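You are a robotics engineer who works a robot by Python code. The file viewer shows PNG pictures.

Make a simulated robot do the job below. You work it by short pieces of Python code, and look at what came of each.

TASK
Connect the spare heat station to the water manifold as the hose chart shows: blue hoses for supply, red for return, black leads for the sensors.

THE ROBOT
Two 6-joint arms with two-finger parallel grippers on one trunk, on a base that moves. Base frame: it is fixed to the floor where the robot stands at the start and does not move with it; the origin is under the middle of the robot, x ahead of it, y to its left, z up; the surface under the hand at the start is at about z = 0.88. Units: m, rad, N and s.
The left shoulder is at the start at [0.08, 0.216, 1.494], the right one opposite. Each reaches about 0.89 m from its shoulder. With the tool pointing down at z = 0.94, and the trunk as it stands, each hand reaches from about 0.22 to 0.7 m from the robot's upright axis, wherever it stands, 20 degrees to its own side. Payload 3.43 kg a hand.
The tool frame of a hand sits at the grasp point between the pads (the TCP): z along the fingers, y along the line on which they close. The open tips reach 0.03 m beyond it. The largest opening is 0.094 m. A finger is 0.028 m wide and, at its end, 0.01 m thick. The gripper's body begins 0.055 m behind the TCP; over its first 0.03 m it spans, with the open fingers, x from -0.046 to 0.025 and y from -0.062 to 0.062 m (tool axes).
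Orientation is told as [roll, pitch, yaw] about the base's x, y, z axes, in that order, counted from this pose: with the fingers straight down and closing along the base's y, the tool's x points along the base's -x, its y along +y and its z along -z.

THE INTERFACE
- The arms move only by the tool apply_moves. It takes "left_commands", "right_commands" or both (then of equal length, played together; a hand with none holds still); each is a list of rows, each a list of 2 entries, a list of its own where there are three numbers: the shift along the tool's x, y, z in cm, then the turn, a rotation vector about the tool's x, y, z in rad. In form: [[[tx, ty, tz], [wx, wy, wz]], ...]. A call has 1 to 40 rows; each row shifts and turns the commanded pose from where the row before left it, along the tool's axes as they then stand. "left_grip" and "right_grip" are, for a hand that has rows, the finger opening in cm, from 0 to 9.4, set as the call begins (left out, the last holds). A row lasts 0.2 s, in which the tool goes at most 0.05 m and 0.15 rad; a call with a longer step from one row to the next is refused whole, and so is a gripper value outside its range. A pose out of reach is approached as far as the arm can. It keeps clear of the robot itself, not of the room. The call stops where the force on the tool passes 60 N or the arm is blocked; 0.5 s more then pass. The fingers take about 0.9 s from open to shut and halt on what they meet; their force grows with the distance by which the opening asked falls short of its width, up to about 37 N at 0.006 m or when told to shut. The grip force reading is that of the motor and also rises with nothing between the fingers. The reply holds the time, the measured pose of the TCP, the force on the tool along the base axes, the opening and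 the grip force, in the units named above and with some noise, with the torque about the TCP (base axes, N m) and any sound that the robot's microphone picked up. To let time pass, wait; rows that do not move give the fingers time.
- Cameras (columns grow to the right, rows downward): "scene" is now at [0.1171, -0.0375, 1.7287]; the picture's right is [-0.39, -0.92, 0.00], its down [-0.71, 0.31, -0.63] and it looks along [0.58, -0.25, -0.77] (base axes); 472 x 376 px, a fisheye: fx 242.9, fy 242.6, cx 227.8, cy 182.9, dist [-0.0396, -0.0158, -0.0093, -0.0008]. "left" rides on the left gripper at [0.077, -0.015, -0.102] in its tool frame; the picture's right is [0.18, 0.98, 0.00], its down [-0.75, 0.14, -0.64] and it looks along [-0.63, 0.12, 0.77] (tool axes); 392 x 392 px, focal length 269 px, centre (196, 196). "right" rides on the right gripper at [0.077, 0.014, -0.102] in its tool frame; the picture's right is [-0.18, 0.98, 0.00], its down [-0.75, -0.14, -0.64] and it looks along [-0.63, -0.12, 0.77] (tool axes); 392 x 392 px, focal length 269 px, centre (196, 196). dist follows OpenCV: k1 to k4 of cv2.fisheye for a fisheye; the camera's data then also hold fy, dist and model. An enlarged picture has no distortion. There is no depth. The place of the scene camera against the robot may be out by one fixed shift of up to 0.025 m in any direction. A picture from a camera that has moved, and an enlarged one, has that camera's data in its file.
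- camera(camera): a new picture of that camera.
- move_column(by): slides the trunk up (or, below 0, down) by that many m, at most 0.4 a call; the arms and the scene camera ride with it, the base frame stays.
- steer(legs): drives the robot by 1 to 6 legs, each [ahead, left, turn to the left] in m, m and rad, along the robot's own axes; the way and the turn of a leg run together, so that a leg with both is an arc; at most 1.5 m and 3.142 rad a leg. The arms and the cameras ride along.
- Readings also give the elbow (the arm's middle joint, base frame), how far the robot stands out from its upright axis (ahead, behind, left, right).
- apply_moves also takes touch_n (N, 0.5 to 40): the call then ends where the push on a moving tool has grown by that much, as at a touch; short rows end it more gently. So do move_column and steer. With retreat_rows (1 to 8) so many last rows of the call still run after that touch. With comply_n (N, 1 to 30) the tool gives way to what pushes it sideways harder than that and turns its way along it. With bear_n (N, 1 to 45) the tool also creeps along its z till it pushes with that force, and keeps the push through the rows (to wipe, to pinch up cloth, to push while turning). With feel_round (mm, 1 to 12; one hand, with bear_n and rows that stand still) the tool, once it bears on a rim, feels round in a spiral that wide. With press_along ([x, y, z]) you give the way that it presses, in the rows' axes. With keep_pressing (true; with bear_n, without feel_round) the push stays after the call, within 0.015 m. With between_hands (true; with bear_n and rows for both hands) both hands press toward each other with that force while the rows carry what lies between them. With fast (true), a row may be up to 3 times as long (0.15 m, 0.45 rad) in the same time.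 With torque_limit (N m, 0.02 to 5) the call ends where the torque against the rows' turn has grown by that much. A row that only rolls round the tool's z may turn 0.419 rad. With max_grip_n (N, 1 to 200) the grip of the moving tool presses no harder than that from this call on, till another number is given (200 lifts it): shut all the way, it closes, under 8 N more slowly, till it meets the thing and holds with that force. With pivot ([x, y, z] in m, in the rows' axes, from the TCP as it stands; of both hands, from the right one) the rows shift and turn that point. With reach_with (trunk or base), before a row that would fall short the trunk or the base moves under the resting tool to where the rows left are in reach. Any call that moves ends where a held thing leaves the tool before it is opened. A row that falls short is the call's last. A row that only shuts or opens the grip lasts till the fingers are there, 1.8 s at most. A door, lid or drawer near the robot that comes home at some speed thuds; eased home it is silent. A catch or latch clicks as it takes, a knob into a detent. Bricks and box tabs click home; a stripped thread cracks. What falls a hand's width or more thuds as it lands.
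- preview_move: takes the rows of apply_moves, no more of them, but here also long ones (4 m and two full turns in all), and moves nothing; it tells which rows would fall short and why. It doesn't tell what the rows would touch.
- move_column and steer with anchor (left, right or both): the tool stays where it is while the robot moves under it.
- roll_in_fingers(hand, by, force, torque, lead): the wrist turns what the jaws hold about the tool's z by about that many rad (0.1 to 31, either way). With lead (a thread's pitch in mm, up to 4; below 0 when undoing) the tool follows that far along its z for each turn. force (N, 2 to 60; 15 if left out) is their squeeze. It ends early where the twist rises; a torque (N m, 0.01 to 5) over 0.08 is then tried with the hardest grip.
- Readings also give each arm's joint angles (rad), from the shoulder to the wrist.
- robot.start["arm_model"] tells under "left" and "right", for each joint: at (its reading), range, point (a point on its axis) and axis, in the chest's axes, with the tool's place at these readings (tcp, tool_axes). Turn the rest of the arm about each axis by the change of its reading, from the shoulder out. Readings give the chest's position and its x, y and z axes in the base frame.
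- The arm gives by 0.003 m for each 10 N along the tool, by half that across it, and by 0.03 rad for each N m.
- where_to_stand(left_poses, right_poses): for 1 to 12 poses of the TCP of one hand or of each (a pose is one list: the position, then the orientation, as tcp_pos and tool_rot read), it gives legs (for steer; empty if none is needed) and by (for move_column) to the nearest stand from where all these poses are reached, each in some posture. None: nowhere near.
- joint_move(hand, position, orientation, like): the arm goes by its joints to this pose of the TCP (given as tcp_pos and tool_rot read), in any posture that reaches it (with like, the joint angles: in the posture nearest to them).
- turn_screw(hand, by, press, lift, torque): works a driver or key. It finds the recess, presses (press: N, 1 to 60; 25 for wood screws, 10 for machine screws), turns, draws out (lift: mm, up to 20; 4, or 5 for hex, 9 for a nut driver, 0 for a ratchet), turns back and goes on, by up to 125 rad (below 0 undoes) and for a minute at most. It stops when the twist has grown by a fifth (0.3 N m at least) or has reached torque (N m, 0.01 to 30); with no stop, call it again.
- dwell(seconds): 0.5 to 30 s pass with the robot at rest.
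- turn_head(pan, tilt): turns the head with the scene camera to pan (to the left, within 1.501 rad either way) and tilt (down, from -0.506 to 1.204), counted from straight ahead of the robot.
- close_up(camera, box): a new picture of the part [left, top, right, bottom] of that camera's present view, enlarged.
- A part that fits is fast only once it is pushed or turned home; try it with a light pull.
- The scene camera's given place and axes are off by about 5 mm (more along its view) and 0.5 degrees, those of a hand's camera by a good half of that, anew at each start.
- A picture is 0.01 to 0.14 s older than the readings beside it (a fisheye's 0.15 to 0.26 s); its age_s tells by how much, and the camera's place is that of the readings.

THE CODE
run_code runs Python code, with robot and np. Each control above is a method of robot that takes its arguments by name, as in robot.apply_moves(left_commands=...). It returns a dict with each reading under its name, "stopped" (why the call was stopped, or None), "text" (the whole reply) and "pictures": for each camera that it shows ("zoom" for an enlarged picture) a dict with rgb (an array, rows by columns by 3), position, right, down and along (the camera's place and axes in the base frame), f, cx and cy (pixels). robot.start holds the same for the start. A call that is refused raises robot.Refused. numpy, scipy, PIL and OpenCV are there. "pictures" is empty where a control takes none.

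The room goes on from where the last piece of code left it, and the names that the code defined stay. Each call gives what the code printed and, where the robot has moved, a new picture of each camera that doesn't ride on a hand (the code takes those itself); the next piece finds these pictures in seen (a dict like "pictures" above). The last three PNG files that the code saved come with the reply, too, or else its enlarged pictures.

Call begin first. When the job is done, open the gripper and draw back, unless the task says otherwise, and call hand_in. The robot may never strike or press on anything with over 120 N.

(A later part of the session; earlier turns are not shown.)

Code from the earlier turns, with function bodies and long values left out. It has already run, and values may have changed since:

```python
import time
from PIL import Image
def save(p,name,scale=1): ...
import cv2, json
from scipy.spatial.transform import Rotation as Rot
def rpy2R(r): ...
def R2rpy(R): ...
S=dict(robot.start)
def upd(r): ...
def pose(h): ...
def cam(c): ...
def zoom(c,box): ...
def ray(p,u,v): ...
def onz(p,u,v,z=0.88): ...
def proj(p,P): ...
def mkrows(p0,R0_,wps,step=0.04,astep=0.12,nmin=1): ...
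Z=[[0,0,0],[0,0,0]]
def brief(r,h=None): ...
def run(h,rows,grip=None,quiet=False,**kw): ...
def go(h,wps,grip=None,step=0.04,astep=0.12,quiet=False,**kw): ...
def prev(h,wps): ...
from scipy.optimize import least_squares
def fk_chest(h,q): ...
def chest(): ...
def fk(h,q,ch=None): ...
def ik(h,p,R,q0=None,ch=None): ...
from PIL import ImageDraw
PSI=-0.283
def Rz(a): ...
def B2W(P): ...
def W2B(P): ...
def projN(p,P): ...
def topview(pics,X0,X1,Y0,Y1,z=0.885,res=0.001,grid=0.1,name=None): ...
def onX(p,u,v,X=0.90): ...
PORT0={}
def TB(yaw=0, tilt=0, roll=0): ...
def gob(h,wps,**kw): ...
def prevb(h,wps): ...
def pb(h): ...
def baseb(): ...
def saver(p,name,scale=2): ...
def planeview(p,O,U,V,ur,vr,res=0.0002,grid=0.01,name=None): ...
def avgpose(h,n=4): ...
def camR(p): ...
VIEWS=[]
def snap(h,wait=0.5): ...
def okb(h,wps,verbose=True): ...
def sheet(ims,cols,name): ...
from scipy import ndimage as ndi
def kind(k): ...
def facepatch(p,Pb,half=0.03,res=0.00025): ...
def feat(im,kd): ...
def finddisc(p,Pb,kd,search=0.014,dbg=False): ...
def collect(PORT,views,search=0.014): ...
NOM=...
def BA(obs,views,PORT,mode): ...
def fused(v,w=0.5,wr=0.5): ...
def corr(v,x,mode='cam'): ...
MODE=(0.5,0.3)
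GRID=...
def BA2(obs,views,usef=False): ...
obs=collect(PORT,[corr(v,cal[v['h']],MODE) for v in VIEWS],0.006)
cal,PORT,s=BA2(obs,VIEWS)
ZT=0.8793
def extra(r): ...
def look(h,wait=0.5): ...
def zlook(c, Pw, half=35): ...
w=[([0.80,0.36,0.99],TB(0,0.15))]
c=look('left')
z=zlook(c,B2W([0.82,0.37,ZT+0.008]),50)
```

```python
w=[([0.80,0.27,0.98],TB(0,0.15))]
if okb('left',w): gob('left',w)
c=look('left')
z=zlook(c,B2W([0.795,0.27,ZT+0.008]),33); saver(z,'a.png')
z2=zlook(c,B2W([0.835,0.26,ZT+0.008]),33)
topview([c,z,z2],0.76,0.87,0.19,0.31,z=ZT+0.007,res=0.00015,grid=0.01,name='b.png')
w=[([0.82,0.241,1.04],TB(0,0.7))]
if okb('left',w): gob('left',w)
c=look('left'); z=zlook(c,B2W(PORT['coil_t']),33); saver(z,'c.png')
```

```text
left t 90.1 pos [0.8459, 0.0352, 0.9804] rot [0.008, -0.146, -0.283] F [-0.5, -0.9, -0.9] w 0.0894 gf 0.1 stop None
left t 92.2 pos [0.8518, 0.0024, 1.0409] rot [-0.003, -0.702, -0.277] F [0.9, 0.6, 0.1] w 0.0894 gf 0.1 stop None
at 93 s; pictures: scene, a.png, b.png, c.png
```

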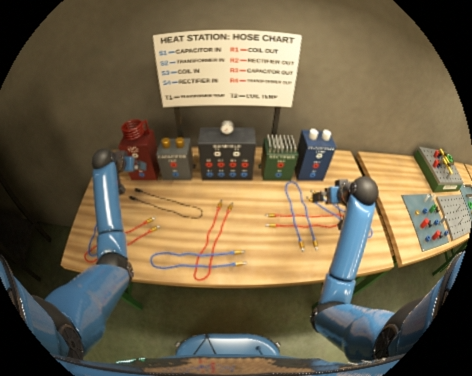

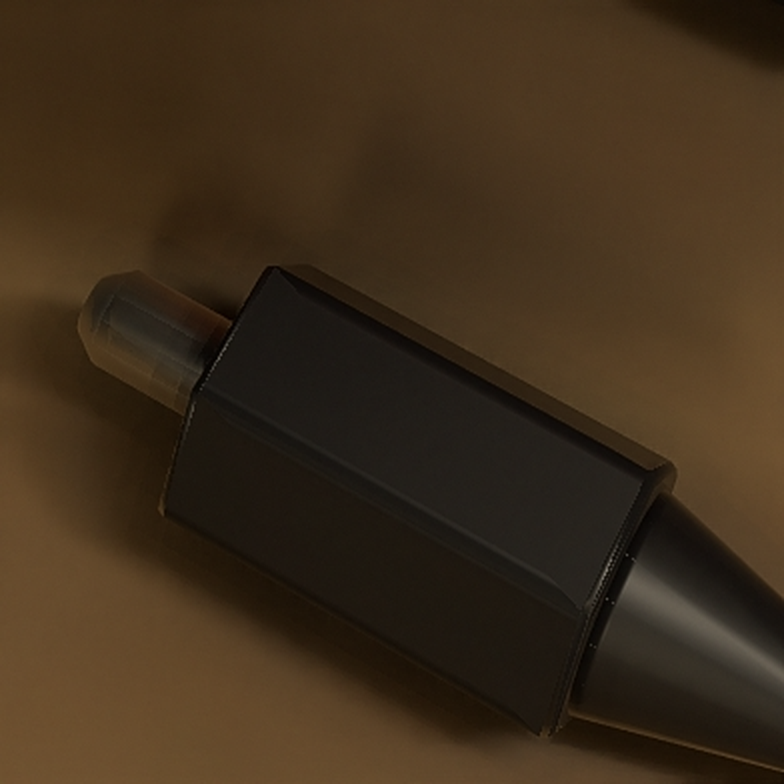

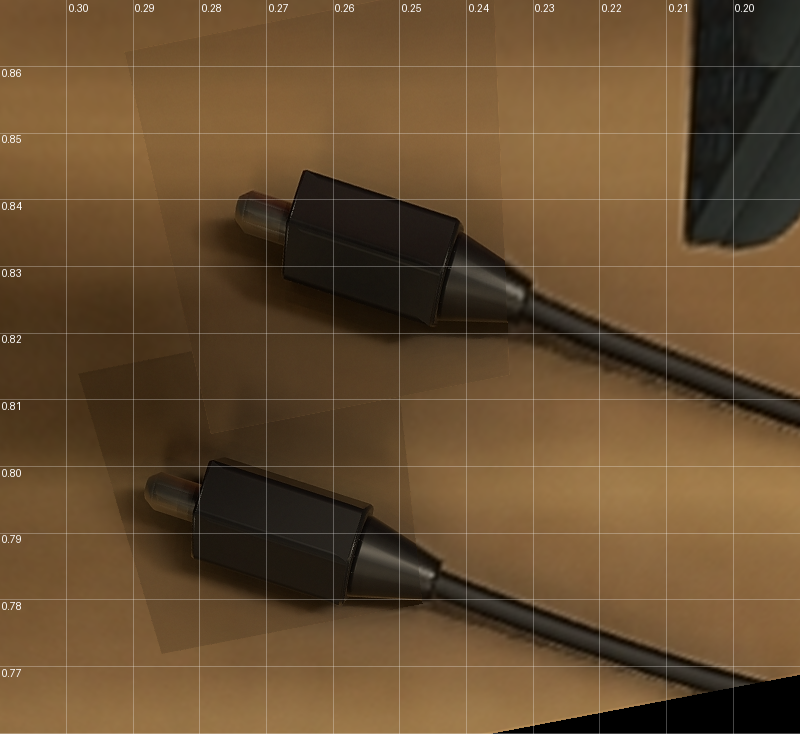

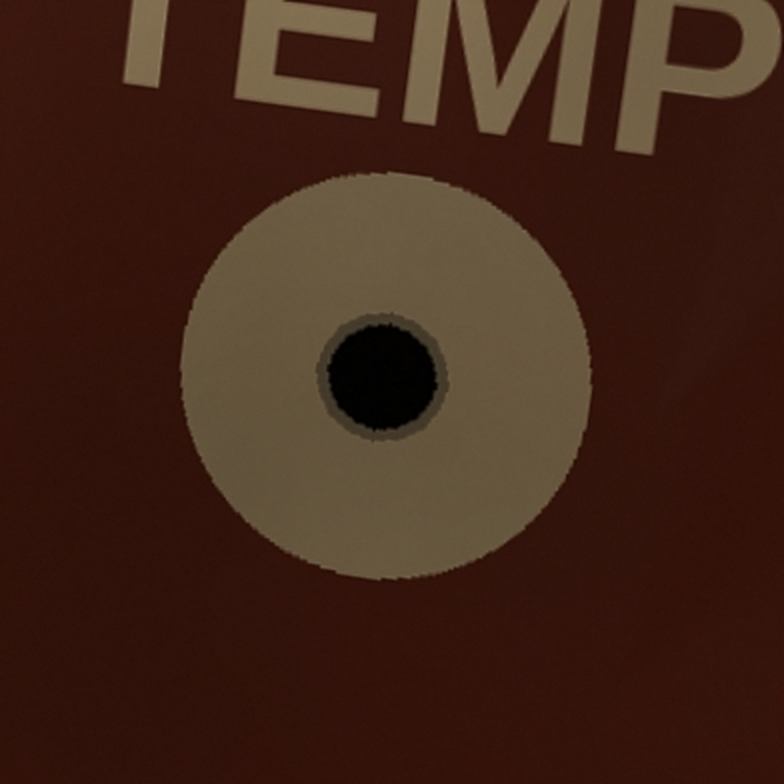

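```python
from scipy.optimize import minimize
HEXR=0.008; HEXL=0.024
def plug_parts(col='b',roll=0.0):
    a=np.arange(6)*np.pi/3+roll; c=np.arange(16)*np.pi/8
    ring=lambda x,r,an: np.c_[np.full(len(an),x),r*np.cos(an),r*np.sin(an)]
    hexp=np.r_[ring(0,HEXR,a),ring(-HEXL,HEXR,a)]
    if col=='k':
        boot=np.r_[ring(-HEXL,0.0063,c),ring(-HEXL-0.012,0.0028,c)]; nip=np.r_[ring(0,0.003,c),ring(0.0068,0.003,c),ring(0.008,0.0018,c)]
    else:
        boot=np.r_[ring(-HEXL,0.006,c),ring(-HEXL-0.012,0.004,c)]; nip=np.r_[ring(0,0.004,c),ring(0.0125,0.004,c),ring(0.014,0.0026,c)]
    return hexp,boot,nip
def plugR(yaw,pitch=0): return Rz(PSI+yaw)@Rot.from_euler('y',-pitch).as_matrix()   # world; pitch>0: tip up
def hull(p,O,R,pts):
    u,v=projN(p,O+pts@R.T); uv=np.c_[u,v].astype(np.float32); return cv2.convexHull(uv)[:,0,:]
def rmask(p,O,R,pts):
    m=np.zeros(p['rgb'].shape[:2],np.uint8)
    cv2.fillConvexPoly(m,np.round(hull(p,O,R,pts)*16).astype(np.int32),255,cv2.LINE_AA,4); return m.astype(np.float32)/255
def feats(p,col):
    im=cv2.GaussianBlur(p['rgb'].astype(np.float32),(0,0),0.8)+1; R,G,B=im[...,0],im[...,1],im[...,2]
    if col=='k':
        return np.clip((0.30-(R-B)/(R+B+6))/0.12+0.5,0,1)*np.clip((np.median(R)*0.75-R)/10,0,1),None
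    red=np.clip((0.42-G/R)/0.08+0.5,0,1); blue=np.clip((B/R-1.1)/0.4+0.5,0,1)
    brass=np.clip((0.26-B/R)/0.10+0.5,0,1)*(1-red)
    return brass,(blue if col=='b' else red)
def fitplug(p,col,x0,coarse=True,rng=0.015,arng=0.4,zax=None):
    zax=ZT+0.007 if zax is None else zax
    F,Bo=feats(p,col); hexp,boot,nip=plug_parts(col)
    def score(x):
        O=B2W([x[0],x[1],zax]); R=plugR(x[2])
        mh=rmask(p,O,R,hexp); mb=rmask(p,O,R,boot)
        if col=='k': return -np.sum(np.maximum(mh,mb)*(F-0.5))
        return -np.sum(mh*(1-mb)*(F-0.5))-np.sum(mb*(1-mh)*(Bo-0.5))-0.5*np.sum(mb*mh*(np.maximum(F,Bo)-0.5))
    best=np.array(x0,float)
    if coarse:
        cands=[np.array([x0[0]+a,x0[1]+b,x0[2]+c]) for a in np.arange(-rng,rng+1e-6,0.005) for b in np.arange(-rng,rng+1e-6,0.005) for c in np.linspace(-arng,arng,5)]
        best=min(cands,key=score)
    for sc in (2,0.7):
        s=minimize(score,best,method='Nelder-Mead',options=dict(initial_simplex=np.r_[[best],best+sc*np.diag([0.001,0.001,0.05])],xatol=2e-5,fatol=0.05,maxfev=200)); best=s.x
    O=B2W([best[0],best[1],zax]); area=np.sum(np.maximum(rmask(p,O,plugR(best[2]),hexp),rmask(p,O,plugR(best[2]),boot)))
    return best,-s.fun/(0.5*area+1e-6)
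def overlay(p,items,scale=2,rot=True):
    im=Image.fromarray(p['rgb']); im=im.resize((im.width*scale,im.height*scale),Image.LANCZOS); d=ImageDraw.Draw(im)
    for it in items:
        O,R,parts,colr=it
        for pts in parts:
            hh=(hull(p,O,R,pts)+0.5)*scale-0.5; d.line([tuple(x) for x in np.r_[hh,hh[:1]]],fill=colr,width=1)
    return im.rotate(180) if rot else im
def locate(h,col,x0,rng=0.015,arng=0.4,name='a.png',c=None):
    c=c or look(h); x,q=fitplug(c,col,x0,True,rng,arng)
    mid=B2W([x[0]-0.012*np.cos(x[2]),x[1]-0.012*np.sin(x[2]),ZT+0.007])
    z=zlook(c,mid,50); x2,q2=fitplug(z,col,x,False)
    print('plug',x,round(q,2),'->',x2,round(q2,2))
    it=[(B2W([x2[0],x2[1],ZT+0.007]),plugR(x2[2]),plug_parts(col),(0,255,0))]
    im=[overlay(c,it,1).resize((588,588),Image.LANCZOS),overlay(z,it,2).resize((588,588),Image.LANCZOS)]
    if name: sheet(im,2,name)
    return x2,q2,c
gob('left',[([0.79,0.31,0.99],TB(0,0.15))])
x,q,c=locate('left','k',[0.79,0.28,1.25],name='a.png')
x,q,c=locate('left','b',[0.82,0.347,0],name='b.png',c=c)
```

```text
left t 94.2 pos [0.8458, 0.0769, 0.9889] rot [0.002, -0.148, -0.29] F [-0.7, -0.6, 0.3] w 0.0894 gf 0.0 stop None
plug [1.2484 0.4785 5.2432] 0.68 -> [1.3052 0.4678 1.6352] 0.27
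plug [ 0.8231  0.3457 -0.0019] 0.65 -> [ 0.8233  0.346  -0.0031] 0.85
at 95 s; pictures: scene, a.png, b.png
```

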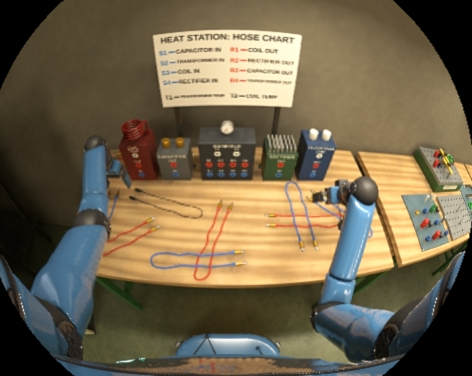

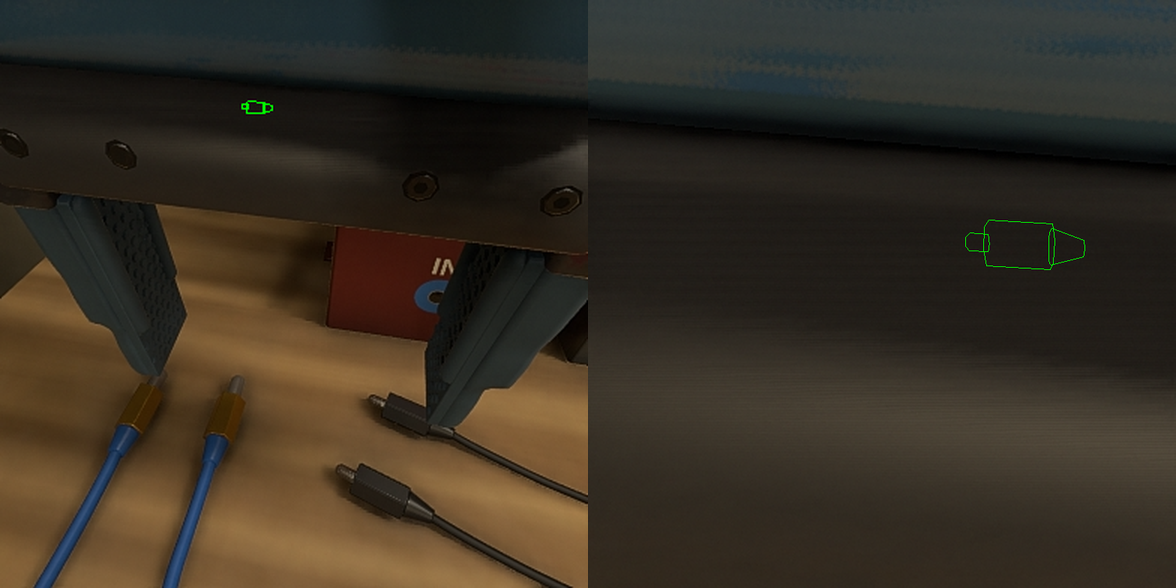

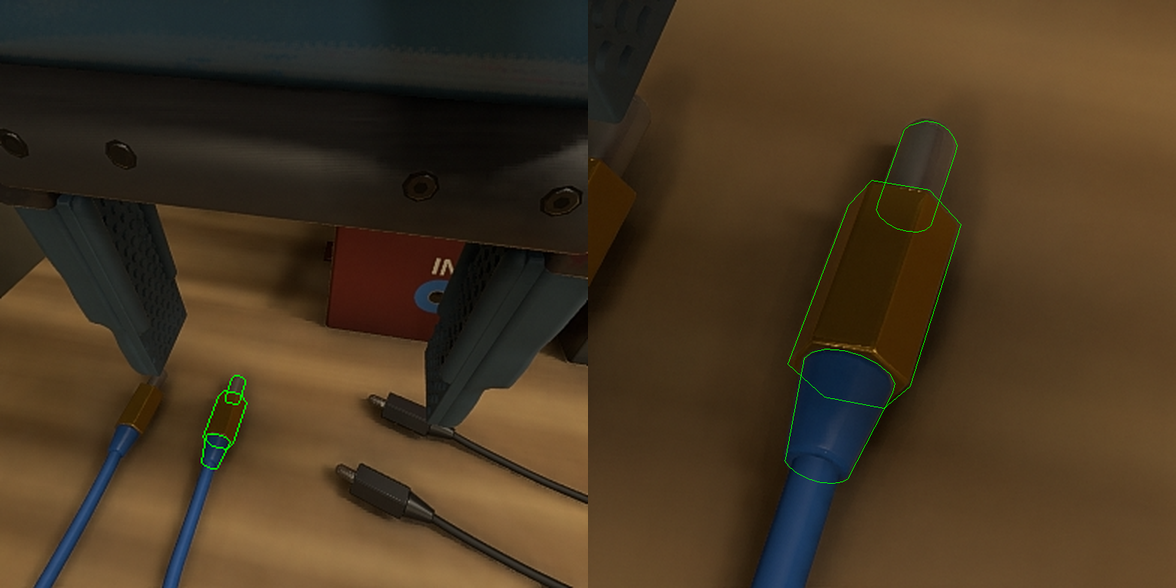

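```python
def feats(p,col):
    im=cv2.GaussianBlur(p['rgb'].astype(np.float32),(0,0),0.8)+1; R,G,B=im[...,0],im[...,1],im[...,2]
    if col=='k':
        ref=np.percentile((R-B)[:200],75)
        return np.clip((0.33-(R-B)/ref)/0.15+0.5,0,1),None
    red=np.clip((0.42-G/R)/0.08+0.5,0,1); blue=np.clip((B/R-1.1)/0.4+0.5,0,1)
    brass=np.clip((0.26-B/R)/0.10+0.5,0,1)*(1-red)
    return brass,(blue if col=='b' else red)
x,q,c=locate('left','k',[0.79,0.28,1.25],name='a.png',c=c,rng=0.01)
TILT=np.radians(21); BACK=0.015; DZ=0.0012
def tool_for(O,yaw,tilt=None,back=None):
    tilt=TILT if tilt is None else tilt; back=BACK if back is None else back
    R=TB(yaw,tilt); T=np.array(O,float)-back*np.array([np.cos(yaw),np.sin(yaw),0])-[0,0,DZ]
    return T-0.03*W2B(R[:,2]),R
def chest_at(X,Y,z,a=0): return (B2W([X,Y,z]),Rz(PSI+a))
QN={'left':[0,0.6,0,1.3,0,-1.5,0],'right':[0,0.6,0,1.3,0,-1.5,0]}
def ikb(h,Pb,R,ch=None,q0=None):
    if q0 is None:
        q0=list(QN[h]); yaw=(R2rpy(R)[2]-PSI+np.pi)%(2*np.pi)-np.pi; q0[6]=float(np.clip(yaw,-2.9,2.9))
    return ik(h,B2W(Pb),R,q0,ch)
for X,z in ((0.15,1.40),(0.17,1.42)):
    ch=chest_at(X,-0.12,z); print('stand',X,z)
    for k in ('coil_in','coil_t','S1','S3','S4','T1','T2','R3'):
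        q,e,m=ikb('left',*tool_for(PORT[k],0),ch); print(k,q.round(2),round(e,4),round(m,2))
    for n,(O,y) in dict(BC=([0.575,-0.17,0.886],-1.57),BL=([0.82,0.39,0.886],0),RL=([0.70,0.16,0.886],-0.95),KL=([0.79,0.28,0.886],1.25)).items():
        q,e,m=ikb('left',*tool_for(O,y),ch); print(n,q.round(2),round(e,4),round(m,2))
    for n,(O,y) in dict(BR1=([0.575,-0.38,0.886],3.1),BR1b=([0.575,-0.38,0.886],-3.1),BR2=([0.83,-0.48,0.886],0.8),RR=([0.72,-0.27,0.886],1.57),KR=([0.83,-0.6,0.886],0)).items():
        q,e,m=ikb('right',*tool_for(O,y),ch); print(n,q.round(2),round(e,4),round(m,2))
```

```text
plug [0.7924 0.2784 1.2808] 0.72 -> [0.7932 0.2784 1.2713] 0.89
stand 0.15 1.4
coil_in [ 0.25  0.7   0.    0.97  0.09 -1.31 -0.26] 0.0 0.7
coil_t [ 0.25  0.75  0.    1.22  0.09 -1.61 -0.23] 0.0 0.4
S1 [-0.25  0.69  0.    0.97 -0.09 -1.31  0.26] 0.0 0.7
S3 [-0.4   0.83  0.    0.71 -0.15 -1.21  0.43] 0.0 0.67
S4 [-0.47  0.99  0.    0.4  -0.19 -1.06  0.53] 0.0 0.36
T1 [-0.31  0.77  0.    1.17 -0.11 -1.59  0.29] 0.0 0.42
T2 [-0.42  0.86  0.    1.   -0.15 -1.52  0.4 ] 0.0 0.48
R3 [-0.4   0.82  0.    0.91 -0.14 -1.39  0.4 ] 0.0 0.62
BC [-0.45  0.09  0.    1.79  0.33 -1.71 -1.05] 0.0 0.3
BL [ 0.54  0.67  0.    0.9   0.19 -1.26 -0.57] 0.0 0.74
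RL [ 0.34  0.24  0.    1.6   0.36 -1.72 -1.21] 0.0 0.29
KL [ 0.17  0.54  0.    1.14 -0.32 -1.5   1.08] 0.0 0.51
BR1 [ 0.12  0.2   0.    1.59 -0.04 -2.01  3.  ] 0.0427 0.0
BR1b [ 0.04  0.2   0.    1.59 -0.03 -2.01 -3.  ] 0.0665 0.0
BR2 [ 0.39  0.68  0.    0.9   0.34 -1.44 -1.21] 0.0 0.57
RR [ 0.07  0.39  0.    1.37  0.37 -1.78 -1.56] 0.0 0.23
KR [ 0.49  0.65  0.    0.95  0.18 -1.27 -0.51] 0.0 0.74
stand 0.17 1.42
coil_in [ 0.26  0.62  0.    1.03  0.1  -1.3  -0.27] 0.0 0.7
coil_t [ 0.26  0.67  0.    1.3   0.09 -1.61 -0.24] 0.0 0.39
S1 [-0.26  0.62  0.    1.04 -0.1  -1.3   0.27] 0.0 0.7
S3 [-0.41  0.75  0.    0.8  -0.15 -1.22  0.44] 0.0 0.77
S4 [-0.48  0.87  0.    0.58 -0.19 -1.12  0.54] 0.0 0.54
T1 [-0.32  0.7   0.    1.25 -0.11 -1.59  0.3 ] 0.0 0.41
T2 [-0.43  0.78  0.    1.09 -0.15 -1.54  0.41] 0.0 0.47
R3 [-0.41  0.74  0.    0.99 -0.15 -1.4   0.41] 0.0 0.61
BC [-0.47  0.03  0.    1.8   0.33 -1.65 -1.04] 0.0 0.36
BL [ 0.56  0.61  0.    0.95  0.2  -1.25 -0.59] 0.0 0.76
RL [ 0.35  0.18  0.    1.62  0.36 -1.69 -1.24] 0.0 0.32
KL [ 0.18  0.47  0.    1.19 -0.32 -1.48  1.08] 0.0 0.53
BR1 [ 0.13  0.15  0.    1.61 -0.04 -2.01  3.  ] 0.0334 0.0
BR1b [ 0.04  0.15  0.    1.61 -0.04 -2.01 -3.  ] 0.0612 0.0
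BR2 [ 0.4   0.61  0.    0.95  0.34 -1.43 -1.22] 0.0 0.58
RR [ 0.07  0.33  0.    1.4   0.37 -1.75 -1.58] 0.0 0.26
KR [ 0.5   0.59  0.    0.99  0.18 -1.26 -0.53] 0.0 0.75
at 95 s; pictures: a.png
```

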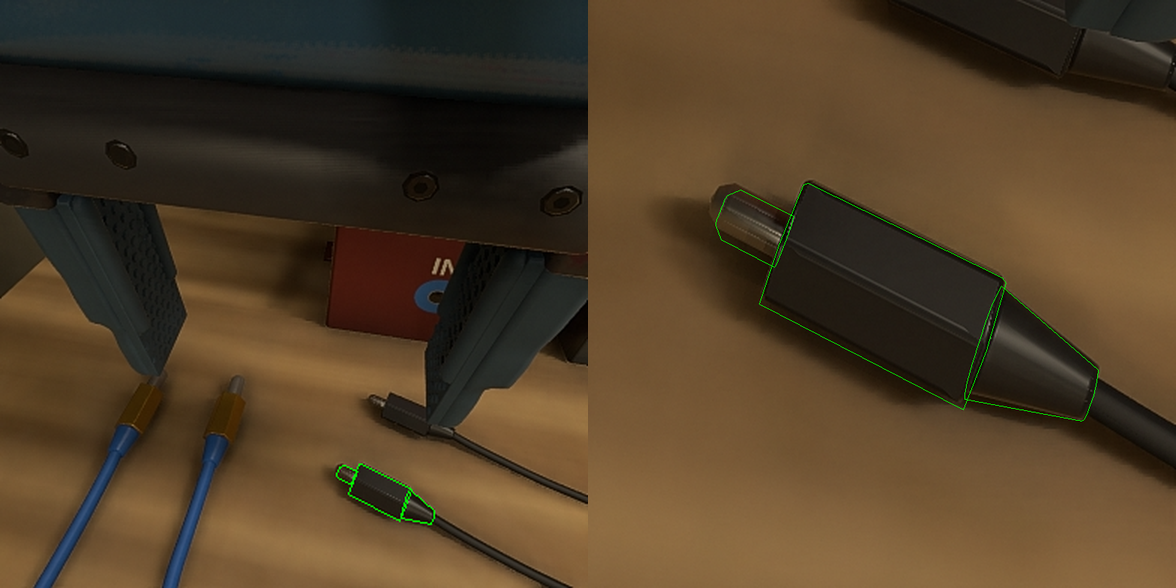

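```python
gob('left',[([0.68,0.20,1.02],TB(0,0.45))])
gob('right',[([0.62,-0.50,1.04],TB(0,0.55))])
r=upd(robot.steer(legs=[[0.055,0.005,0.004]])); extra(r); print(baseb(),r['stopped'],S['chest position'])
def dirv(yaw): return np.array([np.cos(yaw),np.sin(yaw),0.])
def hover_for(x,up=0.065,fwd=0.02):
    P,R=tool_for([x[0],x[1],ZT+0.007],x[2]); return P+fwd*dirv(x[2])+[0,0,up],R
x0=[0.565,-0.168,-1.53]
w=[hover_for(x0)]
if okb('left',w):
    gob('left',w,grip=3.2)
    x,q,c=locate('left','b',x0)
```

```text
left t 96.6 pos [0.7082, 0.0007, 1.0212] rot [-0.007, -0.446, -0.277] F [-0.1, -0.4, 0.8] w 0.0894 gf 0.1 stop None
right t 98.0 pos [0.4557, -0.6541, 1.0394] rot [0.0, -0.548, -0.281] F [-0.2, 0.5, 0.2] w 0.0941 gf 0.0 stop None
[ 0.1545 -0.1161  0.005 ] None [0.1179, -0.1543, 1.3976]
left t 103.4 pos [0.4954, -0.3151, 0.9787] rot [0.003, -0.366, -1.81] F [0.4, -0.5, 0.8] w 0.0321 gf 0.0 stop None
plug [ 0.5658 -0.1692 -1.4276] 0.3 -> [ 0.5662 -0.1681 -1.4127] 0.55
at 104 s; pictures: scene, a.png
```

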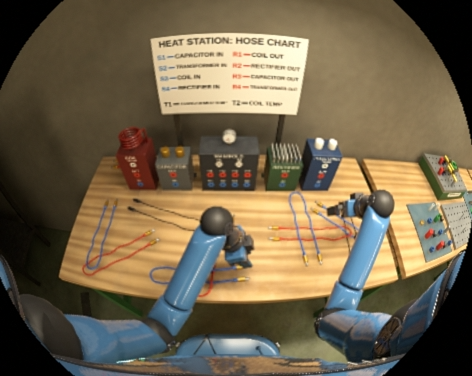

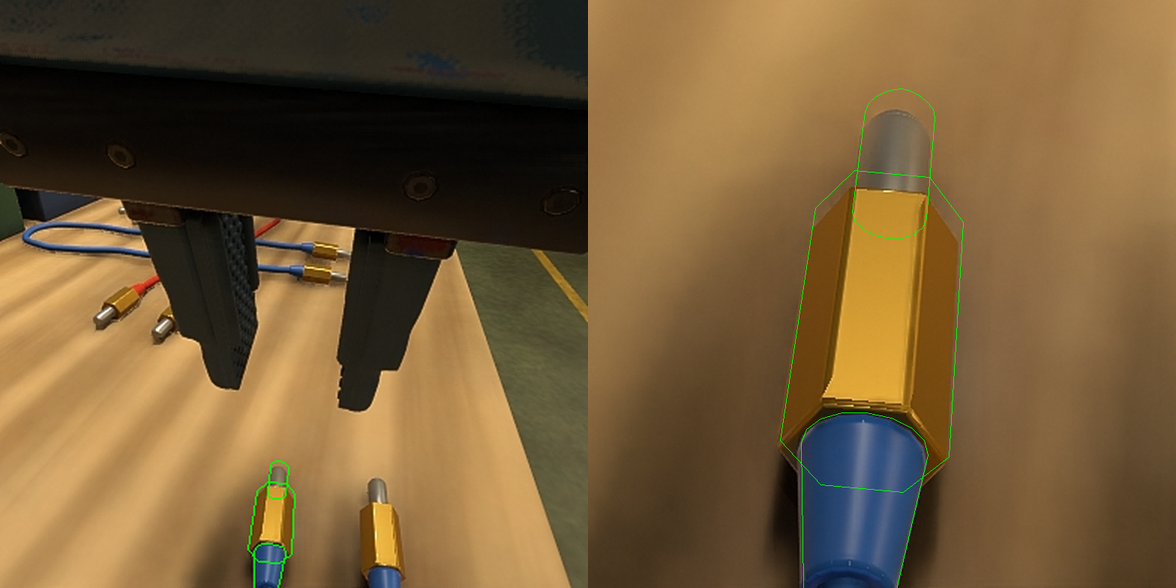

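```python
cA=c; zA=zlook(c,B2W([0.565,-0.158,ZT+0.007]),50)
w=[([0.565,-0.16,0.97],TB(-0.2,0.45))]
if okb('left',w):
    gob('left',w,grip=8)
    cB=look('left'); zB=zlook(cB,B2W([0.565,-0.158,ZT+0.007]),50)
    it=[(B2W([x[0],x[1],ZT+0.007]),plugR(x[2]),plug_parts('b'),(0,255,0))]
    sheet([overlay(cB,it,2),overlay(zB,it,2)],2,'a.png')
```

```text
left t 106.6 pos [0.4986, -0.3093, 0.9719] rot [0.002, -0.449, -0.479] F [-1.4, -1.3, 0.0] w 0.0805 gf 0.1 stop None
at 107 s; pictures: scene, a.png
```

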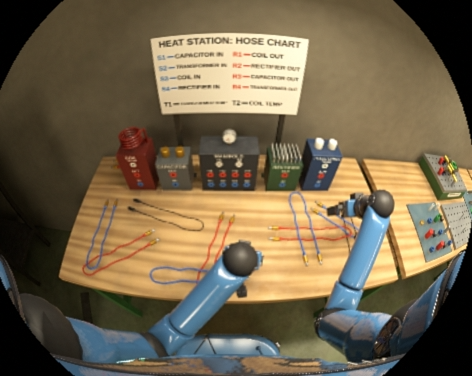

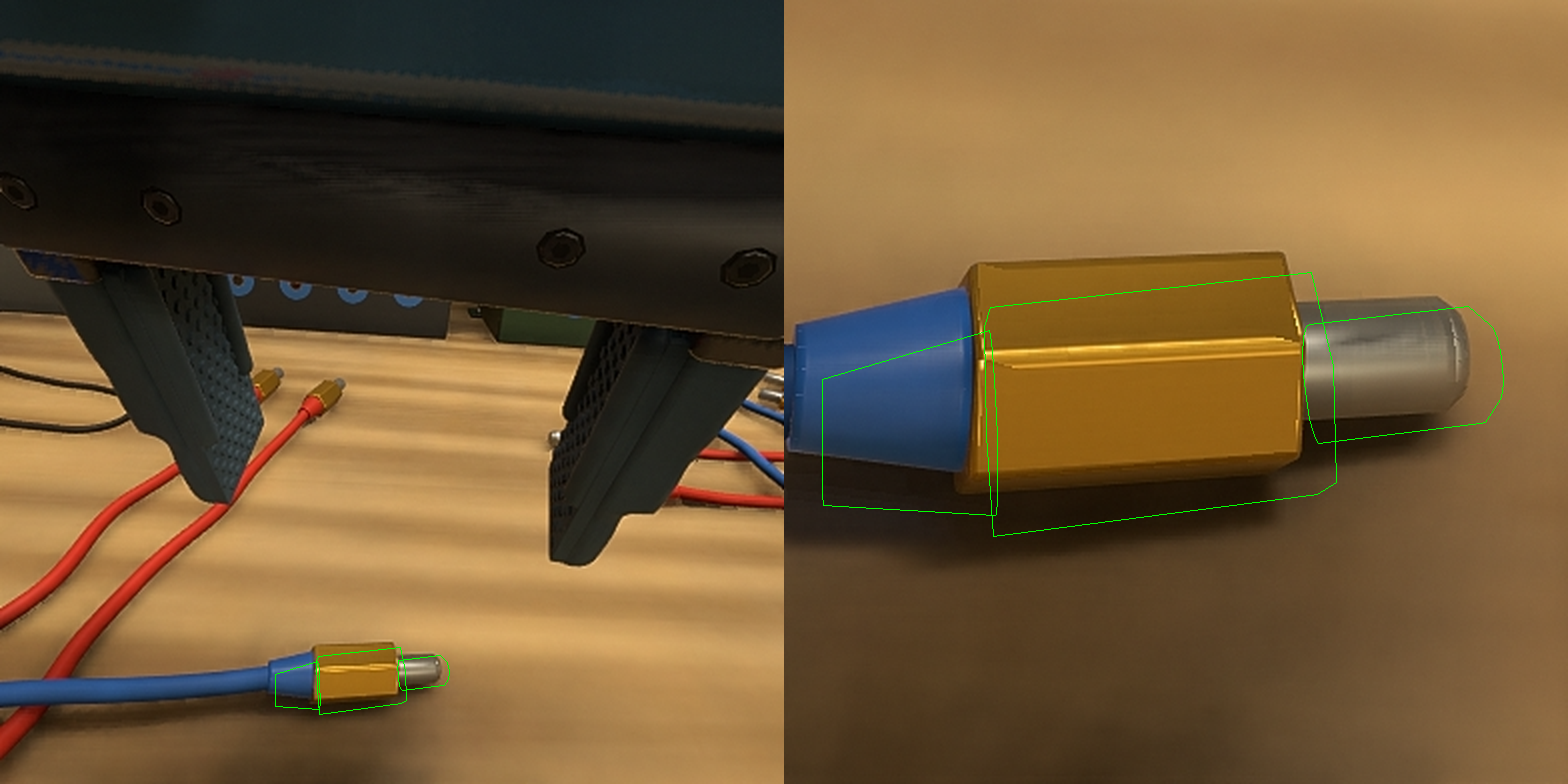

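```python
DIM=dict(hr=0.0079,hl=0.024,b0=0.0062,b1=0.004,bl=0.012,nr=0.004,nl=0.014,kb1=0.0028,knr=0.003,knl=0.0093)
def plug_parts(col='b',roll=0.0,D=None):
    D=D or DIM; a=np.arange(6)*np.pi/3+roll; c=np.arange(24)*np.pi/12
    ring=lambda x,r,an: np.c_[np.full(len(an),x),r*np.cos(an),r*np.sin(an)]
    hexp=np.r_[ring(0,D['hr'],a),ring(-D['hl'],D['hr'],a)]
    b1,nr,nl=(D['kb1'],D['knr'],D['knl']) if col=='k' else (D['b1'],D['nr'],D['nl'])
    boot=np.r_[ring(-D['hl'],D['b0'],c),ring(-D['hl']-D['bl'],b1,c)]
    nip=np.r_[ring(0,nr,c),ring(nl-0.0015,nr,c),ring(nl,nr-0.0013,c)]
    return hexp,boot,nip
def sdist(poly,pts):
    # signed distance (outside +) to convex polygon
    a=poly; b=np.roll(poly,-1,0); e=b-a; L=np.linalg.norm(e,axis=1); k=L>1e-6; a=a[k];e=e[k];L=L[k]
    n=np.c_[e[:,1],-e[:,0]]/L[:,None]
    if np.mean(np.sum((poly.mean(0)-a)*n,1))>0: n=-n
    return np.max(np.einsum('pkj,kj->pk',pts[:,None,:]-a[None],n),1)
def hull64(p,O,R,pts):
    u,v=projN(p,O+pts@R.T); uv=np.c_[u,v]; idx=cv2.convexHull(uv.astype(np.float32),returnPoints=False)[:,0]; return uv[idx]
def samples(poly,step=5):
    out=[];ns=[];c=poly.mean(0); carry=0
    for a,b in zip(poly,np.roll(poly,-1,0)):
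        L=np.linalg.norm(b-a)
        if L<1e-6: continue
        n=np.array([b[1]-a[1],a[0]-b[0]])/L
        if n@(a-c)<0:n=-n
        s=carry
        while s<L: out.append(a+(b-a)*s/L); ns.append(n); s+=step
        carry=s-L
    return np.array(out),np.array(ns)
def finger_boxes(w):
    bx=lambda x0,x1,y0,y1,z0,z1: np.array([[x,y,z] for x in(x0,x1) for y in(y0,y1) for z in(z0,z1)])
    return [bx(-.0145,.0145,w/2-0.0005,w/2+0.016,-0.055,0.0305),bx(-.0145,.0145,-w/2-0.016,-w/2+0.0005,-0.055,0.0305)]
def edgefit(views,col,x0,sig,occ=None,searches=(0.002,0.001,0.0006),frame=None,nuis=0.0005,fitdim=(),cons=None):
    # x = [X,Y,Z,yaw,pitch,roll]; frame maps x -> (O,R) in world
    frame=frame or (lambda x:(B2W(x[:3]),plugR(x[3],x[4])))
    x0=np.array(x0,float); nv=len(views); y=np.r_[x0,np.zeros(2*nv),[DIM[k] for k in fitdim]]
    G=[]
    for p in views:
        im=cv2.GaussianBlur(p['rgb'].astype(np.float32),(0,0),1.0); l=np.log(im+8); m=l.mean(2,keepdims=True); G.append(np.concatenate([m*0.6,(l-m)*1.5],2))
    def geo(y,i):
        D=dict(DIM); D.update(zip(fitdim,y[6+2*nv:]))
        O,R=frame(y[:6]); p=views[i]; O=O+y[6+2*i]*p['right']+y[7+2*i]*p['down']
        return [hull64(p,O,R,pts) for pts in plug_parts(col,y[5],D)],O,R
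    for sr in searches:
        E=[]
        for i,p in enumerate(views):
            H,O,R=geo(y,i); ppm=p['f']/((O-p['position'])@p['along']); behind=(p['position']-O)@R[:,0]
            for j in range(3):
                s,n=samples(H[j]); keep=np.ones(len(s),bool)
                for k in range(3):
                    if k==j: continue
                    front=(j==1 and behind<-0.03) or (j==0 and k==2 and behind<0) or (j==2 and k==0 and behind>0.005) or (j==0 and k==1 and behind>-0.02)
                    if not front: keep&=sdist(H[k],s)>0.0005*ppm
                if j==1: # not across the hose
                    e=proj(p,O-R[:,0]*(DIM['hl']+DIM['bl'])); keep&=np.linalg.norm(s-e,axis=1)>0.0043*ppm
                keep&=(s.min(1)>8)&(s.max(1)<383)
                if occ and occ[i]:
                    for oh in occ[i]: keep&=sdist(oh,s)>0.0004*ppm
                s=s[keep];n=n[keep]
                if not len(s): continue
                t=np.arange(-sr*ppm-2,sr*ppm+2.01,0.5); XY=s[:,None,:]+t[None,:,None]*n[:,None,:]
                pr=np.stack([ndi.map_coordinates(G[i][...,ch],[XY[...,1],XY[...,0]],order=1,mode='nearest') for ch in range(4)],-1)
                g=np.linalg.norm(pr[:,4:]-pr[:,:-4],axis=2); tt=t[2:-2]
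                gw=g*np.exp(-0.5*(tt/(sr*ppm*1.0))**2); b=gw.argmax(1); st=g[np.arange(len(b)),b]
                ok=st>0.05
                E.append((i,j,(s+tt[b][:,None]*n)[ok],np.clip(st[ok]/0.2,0.3,1),ppm))
        def f(y,split=False):
            Hs=[geo(y,i)[0] for i in range(nv)]
            r=[sdist(Hs[i][j],e)/ppm/0.0002*w for i,j,e,w,ppm in E if len(e)]
            r=np.concatenate(r)
            if split: return r
            r=np.sign(r)*np.sqrt(np.log1p(r**2))*0.5
            pri=np.r_[(y[:6]-x0)/sig,y[6:6+2*nv]/nuis]
            if cons is not None: pri=np.r_[pri,cons(y[:6])]
            return np.r_[r,pri]
        sc=np.r_[[1e-3]*3,[0.03]*3,[1e-3]*(len(y)-6)]
        y0=y.copy(); s_=least_squares(lambda d:f(y0+(d-1)*sc),np.ones(len(y)),diff_step=1e-3,max_nfev=30); y=y0+(s_.x-1)*sc
    r=f(y,True); info=dict(inl=float(np.mean(np.abs(r)<1.2)),n=len(r),nuis=y[6:6+2*nv],dim=dict(zip(fitdim,y[6+2*nv:])))
    ims=[]
    for i,p in enumerate(views):
        H,O,R=geo(y,i); ims.append(overlay(p,[(O,R,plug_parts(col,y[5]),(0,255,0))],2))
    return y[:6],info,ims
t0=time.time()
y,info,ims=edgefit([zA,zB],'b',[0.5665,-0.1663,ZT+0.0075,-1.42,-0.05,0],np.array([.003,.003,.003,.1,.1,.1]),searches=(0.002,0.0015,0.001,0.0006),fitdim=('hr','hl','b0','b1','nr','nl'))
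print(y,info,time.time()-t0); sheet(ims,2,'a.png')
```

```text
[ 0.5662 -0.165   0.8879 -1.4068 -0.0987 -0.034 ] {'inl': 0.8985915492957747, 'n': 355, 'nuis': array([-0.0003, -0.0004, -0.0003,  0.0004]), 'dim': {'hr': np.float64(0.007680813990004089), 'hl': np.float64(0.023463705476944888), 'b0': np.float64(0.006043261367792876), 'b1': np.float64(0.004018465131427877), 'nr': np.float64(0.003929690101057101), 'nl': np.float64(0.014157179421076088)}} 5.630958318710327
at 107 s; pictures: a.png
```

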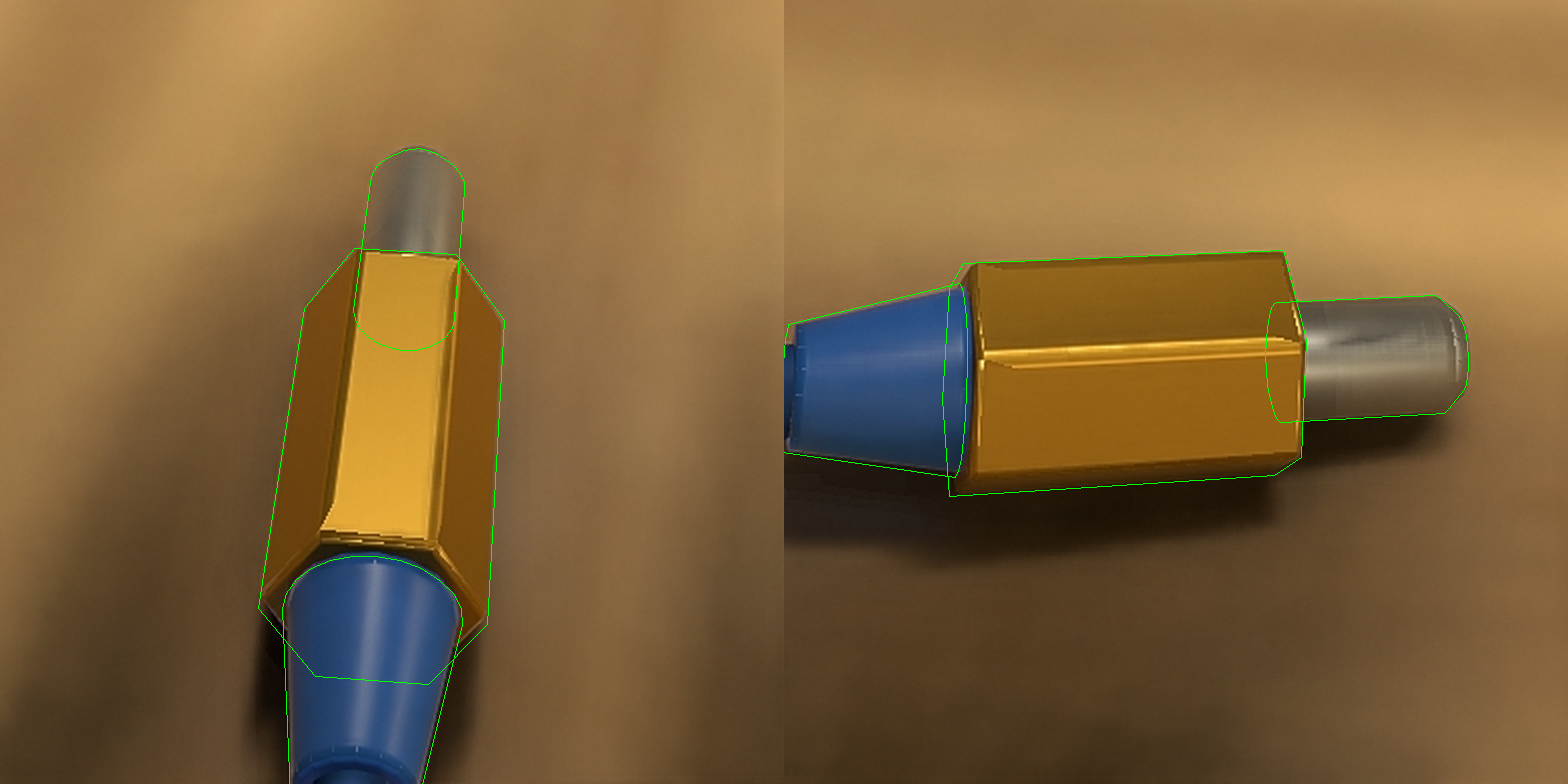

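```python
DIM.update(hr=0.0078,hl=0.0238,b0=0.0061,b1=0.004,nr=0.004,nl=0.0143)
def restcons(x):
    hh=0.0078*np.max(np.abs(np.sin(np.arange(3)*np.pi/3+x[5])))
    low=x[2]-hh-max(0,0.024*np.sin(x[4]))
    return [(low-ZT)/0.0007]
SIG=np.array([.004,.004,.004,.15,.12,.2])
for vs in ([zA],[zA,zB]):
    y,info,ims=edgefit(vs,'b',[x[0],x[1],ZT+0.007,x[2],0,0],SIG,searches=(0.003,0.002,0.0015,0.001,0.0006),cons=restcons)
    print(y,info)
```

```text
[ 0.5661 -0.1661  0.8858 -1.4072 -0.1022 -0.    ] {'inl': 0.9540229885057471, 'n': 174, 'nuis': array([ 0.    , -0.0001]), 'dim': {}}
[ 0.567  -0.1657  0.8865 -1.4041 -0.1037 -0.0763] {'inl': 0.9662921348314607, 'n': 356, 'nuis': array([-0.0009, -0.0003,  0.0001,  0.0006]), 'dim': {}}
at 107 s; pictures: none, as the robot has not moved
```

```python
def grasp_pose(y,clear=0.0008,rel=None,back=None):
    rel=TILT if rel is None else rel; back=BACK if back is None else back
    tilt=rel+y[4]; R=TB(y[3],tilt); a=W2B(plugR(y[3],y[4])[:,0]); n=W2B(plugR(y[3],y[4])[:,2])
    T=np.array(y[:3])-back*a
    zt=max(ZT+clear+0.014*abs(np.sin(tilt)),T[2]-0.004)
    T=T+n*(zt-T[2])/n[2]
    return T-0.03*W2B(R[:,2]),R
def fpose(h):
    v=snap(h,0); P,R=fused(v,*MODE); return P,R
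def gof(h,wps,grip=None,step=0.04,astep=0.12,quiet=True,hold=0,**kw):
    p,R=fpose(h)
    return run(h,mkrows(p,R,[(B2W(a),b) for a,b in wps],step,astep)+[Z]*hold,grip,quiet,**kw)
def lowcorner(h):
    P,R=fpose(h); return min((P+R@[x,0,0.03])[2] for x in(-.014,.014))-ZT
yp=y.copy(); P,R=grasp_pose(yp); print(P)
w=[(P+[0,0,0.06],R),(P+[0,0,0.025],R)]
if okb('left',w+[(P,R)]):
    gof('left',w[:1],grip=3.0); gof('left',w[1:],hold=2)
    gof('left',[(P+[0,0,0.005],R)],step=0.01,hold=2); print('low',lowcorner('left'))
    r=gof('left',[(P-[0,0,0.004],R)],step=0.0015,touch_n=3,quiet=False); print('low',lowcorner('left'))
    c=look('left'); print(S['left_force'])
    it=[(B2W(yp[:3]),plugR(yp[3],yp[4]),plug_parts('b'),(0,255,0))]
    z=zlook(c,B2W(yp[:3]),60); sheet([overlay(c,it,2),overlay(z,it,2)],2,'a.png')
```

```text
[ 0.5632 -0.1429  0.913 ]
low 0.008209774709358686
   >> stopped in row 7 (left hand): the force on the tool changed by as much as was asked; the commanded pose now lies on the row's line, as far along as the tool got
left t 113.4 pos [0.502, -0.2952, 0.9125] rot [0.005, -0.258, -1.688] F [-0.7, -0.6, 0.1] w 0.0297 gf 0.1 stop stopped in row 7 (left hand): the force on the tool changed by as much as was asked; the commanded pose now lies on the row's line, as far along as the tool got
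low 0.0004687513661738585
[-0.1, 1.4, 0.0]
at 114 s; pictures: scene, a.png
```

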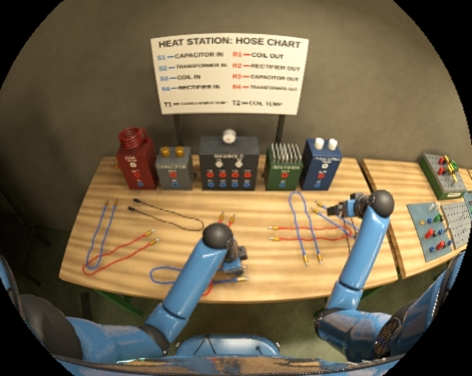

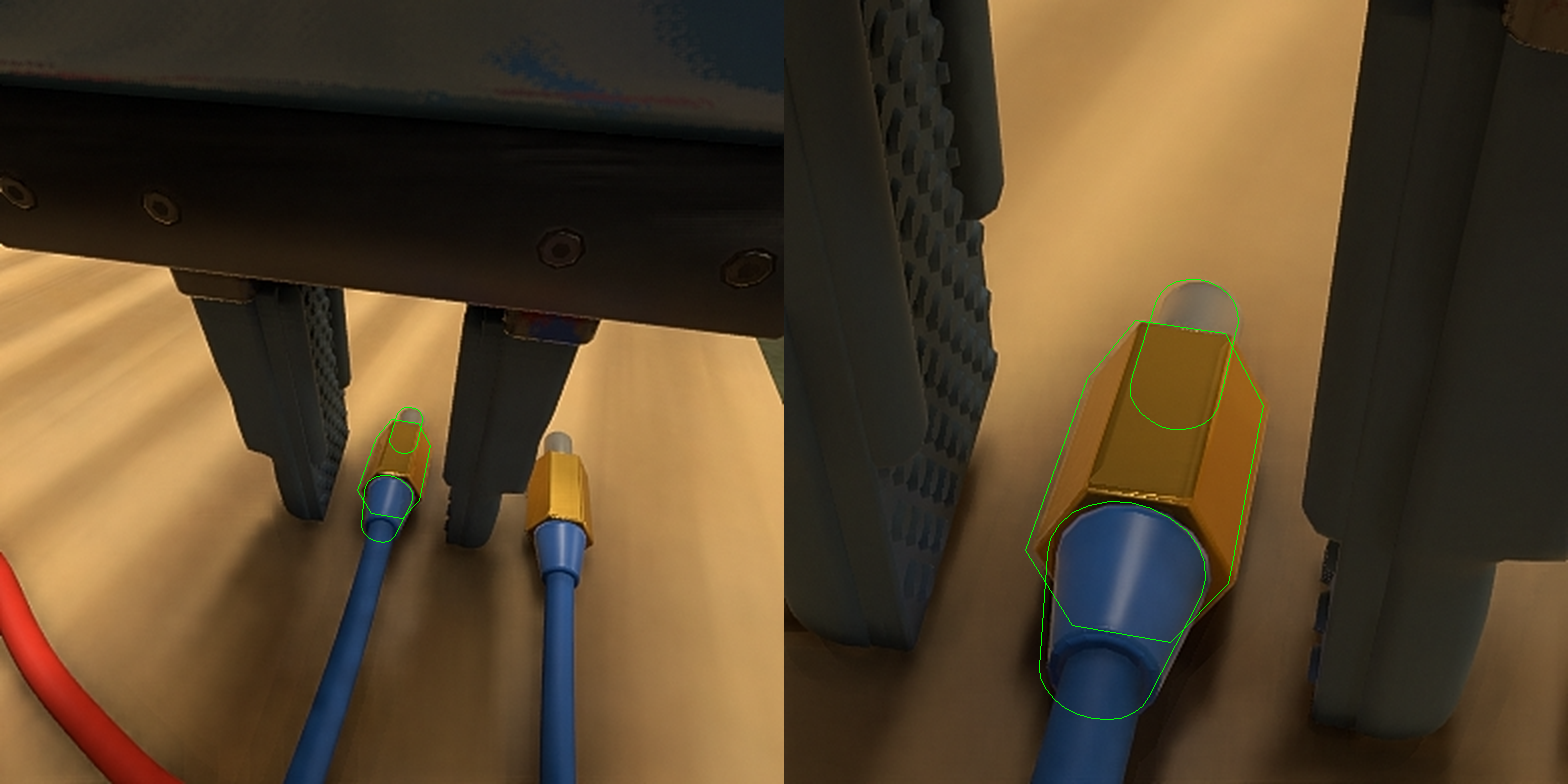

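```python
def occ_of(z,w): return [hull64(z,z['Pf'],z['Rf'],b) for b in finger_boxes(w)]
NR=Rot.from_euler('y',0).as_matrix()
# nominal plug axes in tool frame for relative tilt TILT
def nomRt(): return TB(0,TILT).T@plugR(0,0)
def hand_frame(Pf,Rf):
    # x = plug origin offset from fingertip centre in nominal plug axes, and yaw,pitch
    N=Rf@nomRt(); T=Pf+0.03*Rf[:,2]
    return lambda x:(T+N@np.array(x[:3]),N@Rz(x[3])@Rot.from_euler('y',-x[4]).as_matrix())
def to_hand(y,Pf,Rf):
    N=Rf@nomRt(); T=Pf+0.03*Rf[:,2]; a=N.T@plugR(y[3],y[4])[:,0]
    return np.r_[N.T@(B2W(y[:3])-T),np.arctan2(a[1],a[0]),np.arcsin(a[2]),y[5]]
y1,info,ims=edgefit([z],'b',yp,np.array([.001,.001,.001,.03,.03,.1]),occ=[occ_of(z,0.03)],cons=restcons); print(y1,info)
g0=to_hand(y1,z['Pf'],z['Rf']); print('in hand before closing',g0)
r=run('left',[Z]*2,grip=0.0,max_grip_n=200); r=run('left',[Z]*5)
P,R=fpose('left'); gof('left',[(W2B(P)+[0,0,0.03],R)],step=0.01,hold=2,quiet=False)
def inhand(h,col,g0,sig=(.001,.0015,.001,.04,.04,.3),name='a.png'):
    c=look(h); fr=hand_frame(c['Pf'],c['Rf']); O,R=fr(g0)
    z=zlook(c,O-0.012*R[:,0],45); w=S[h+'_width']
    g,info,ims=edgefit([z],col,g0,np.array(sig),occ=[occ_of(z,w)],frame=fr,nuis=0.00005)
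    print('in hand',g,info['inl'],info['n'],'w',w)
    if name: sheet([overlay(c,[],2),ims[0]],2,name)
    return g,c,z
g0[1]=0;g0[3]=0
g,c,z=inhand('left','b',g0)
```

```text
[ 0.5667 -0.1659  0.8862 -1.4006 -0.1122 -0.0484] {'inl': 0.9191176470588235, 'n': 136, 'nuis': array([-0.0001, -0.0001]), 'dim': {}}
in hand before closing [ 0.0144 -0.0013  0.0044  0.0029 -0.0043 -0.0484]
left t 114.8 pos [0.5019, -0.2932, 0.9131] rot [0.005, -0.258, -1.688] F [0.2, -0.2, 1.5] w 0.0145 gf 36.6 stop None
left t 115.9 pos [0.5019, -0.2932, 0.9131] rot [0.005, -0.258, -1.688] F [-0.1, 0.8, 0.4] w 0.0145 gf 36.9 stop None
left t 117.0 pos [0.5016, -0.293, 0.9434] rot [0.005, -0.258, -1.688] F [0.6, -0.4, 0.2] w 0.0145 gf 37.4 stop None
in hand [ 0.0155 -0.0007  0.0042  0.0068 -0.0025  0.0051] 0.9620253164556962 79 w 0.0145
at 118 s; pictures: scene, a.png
```

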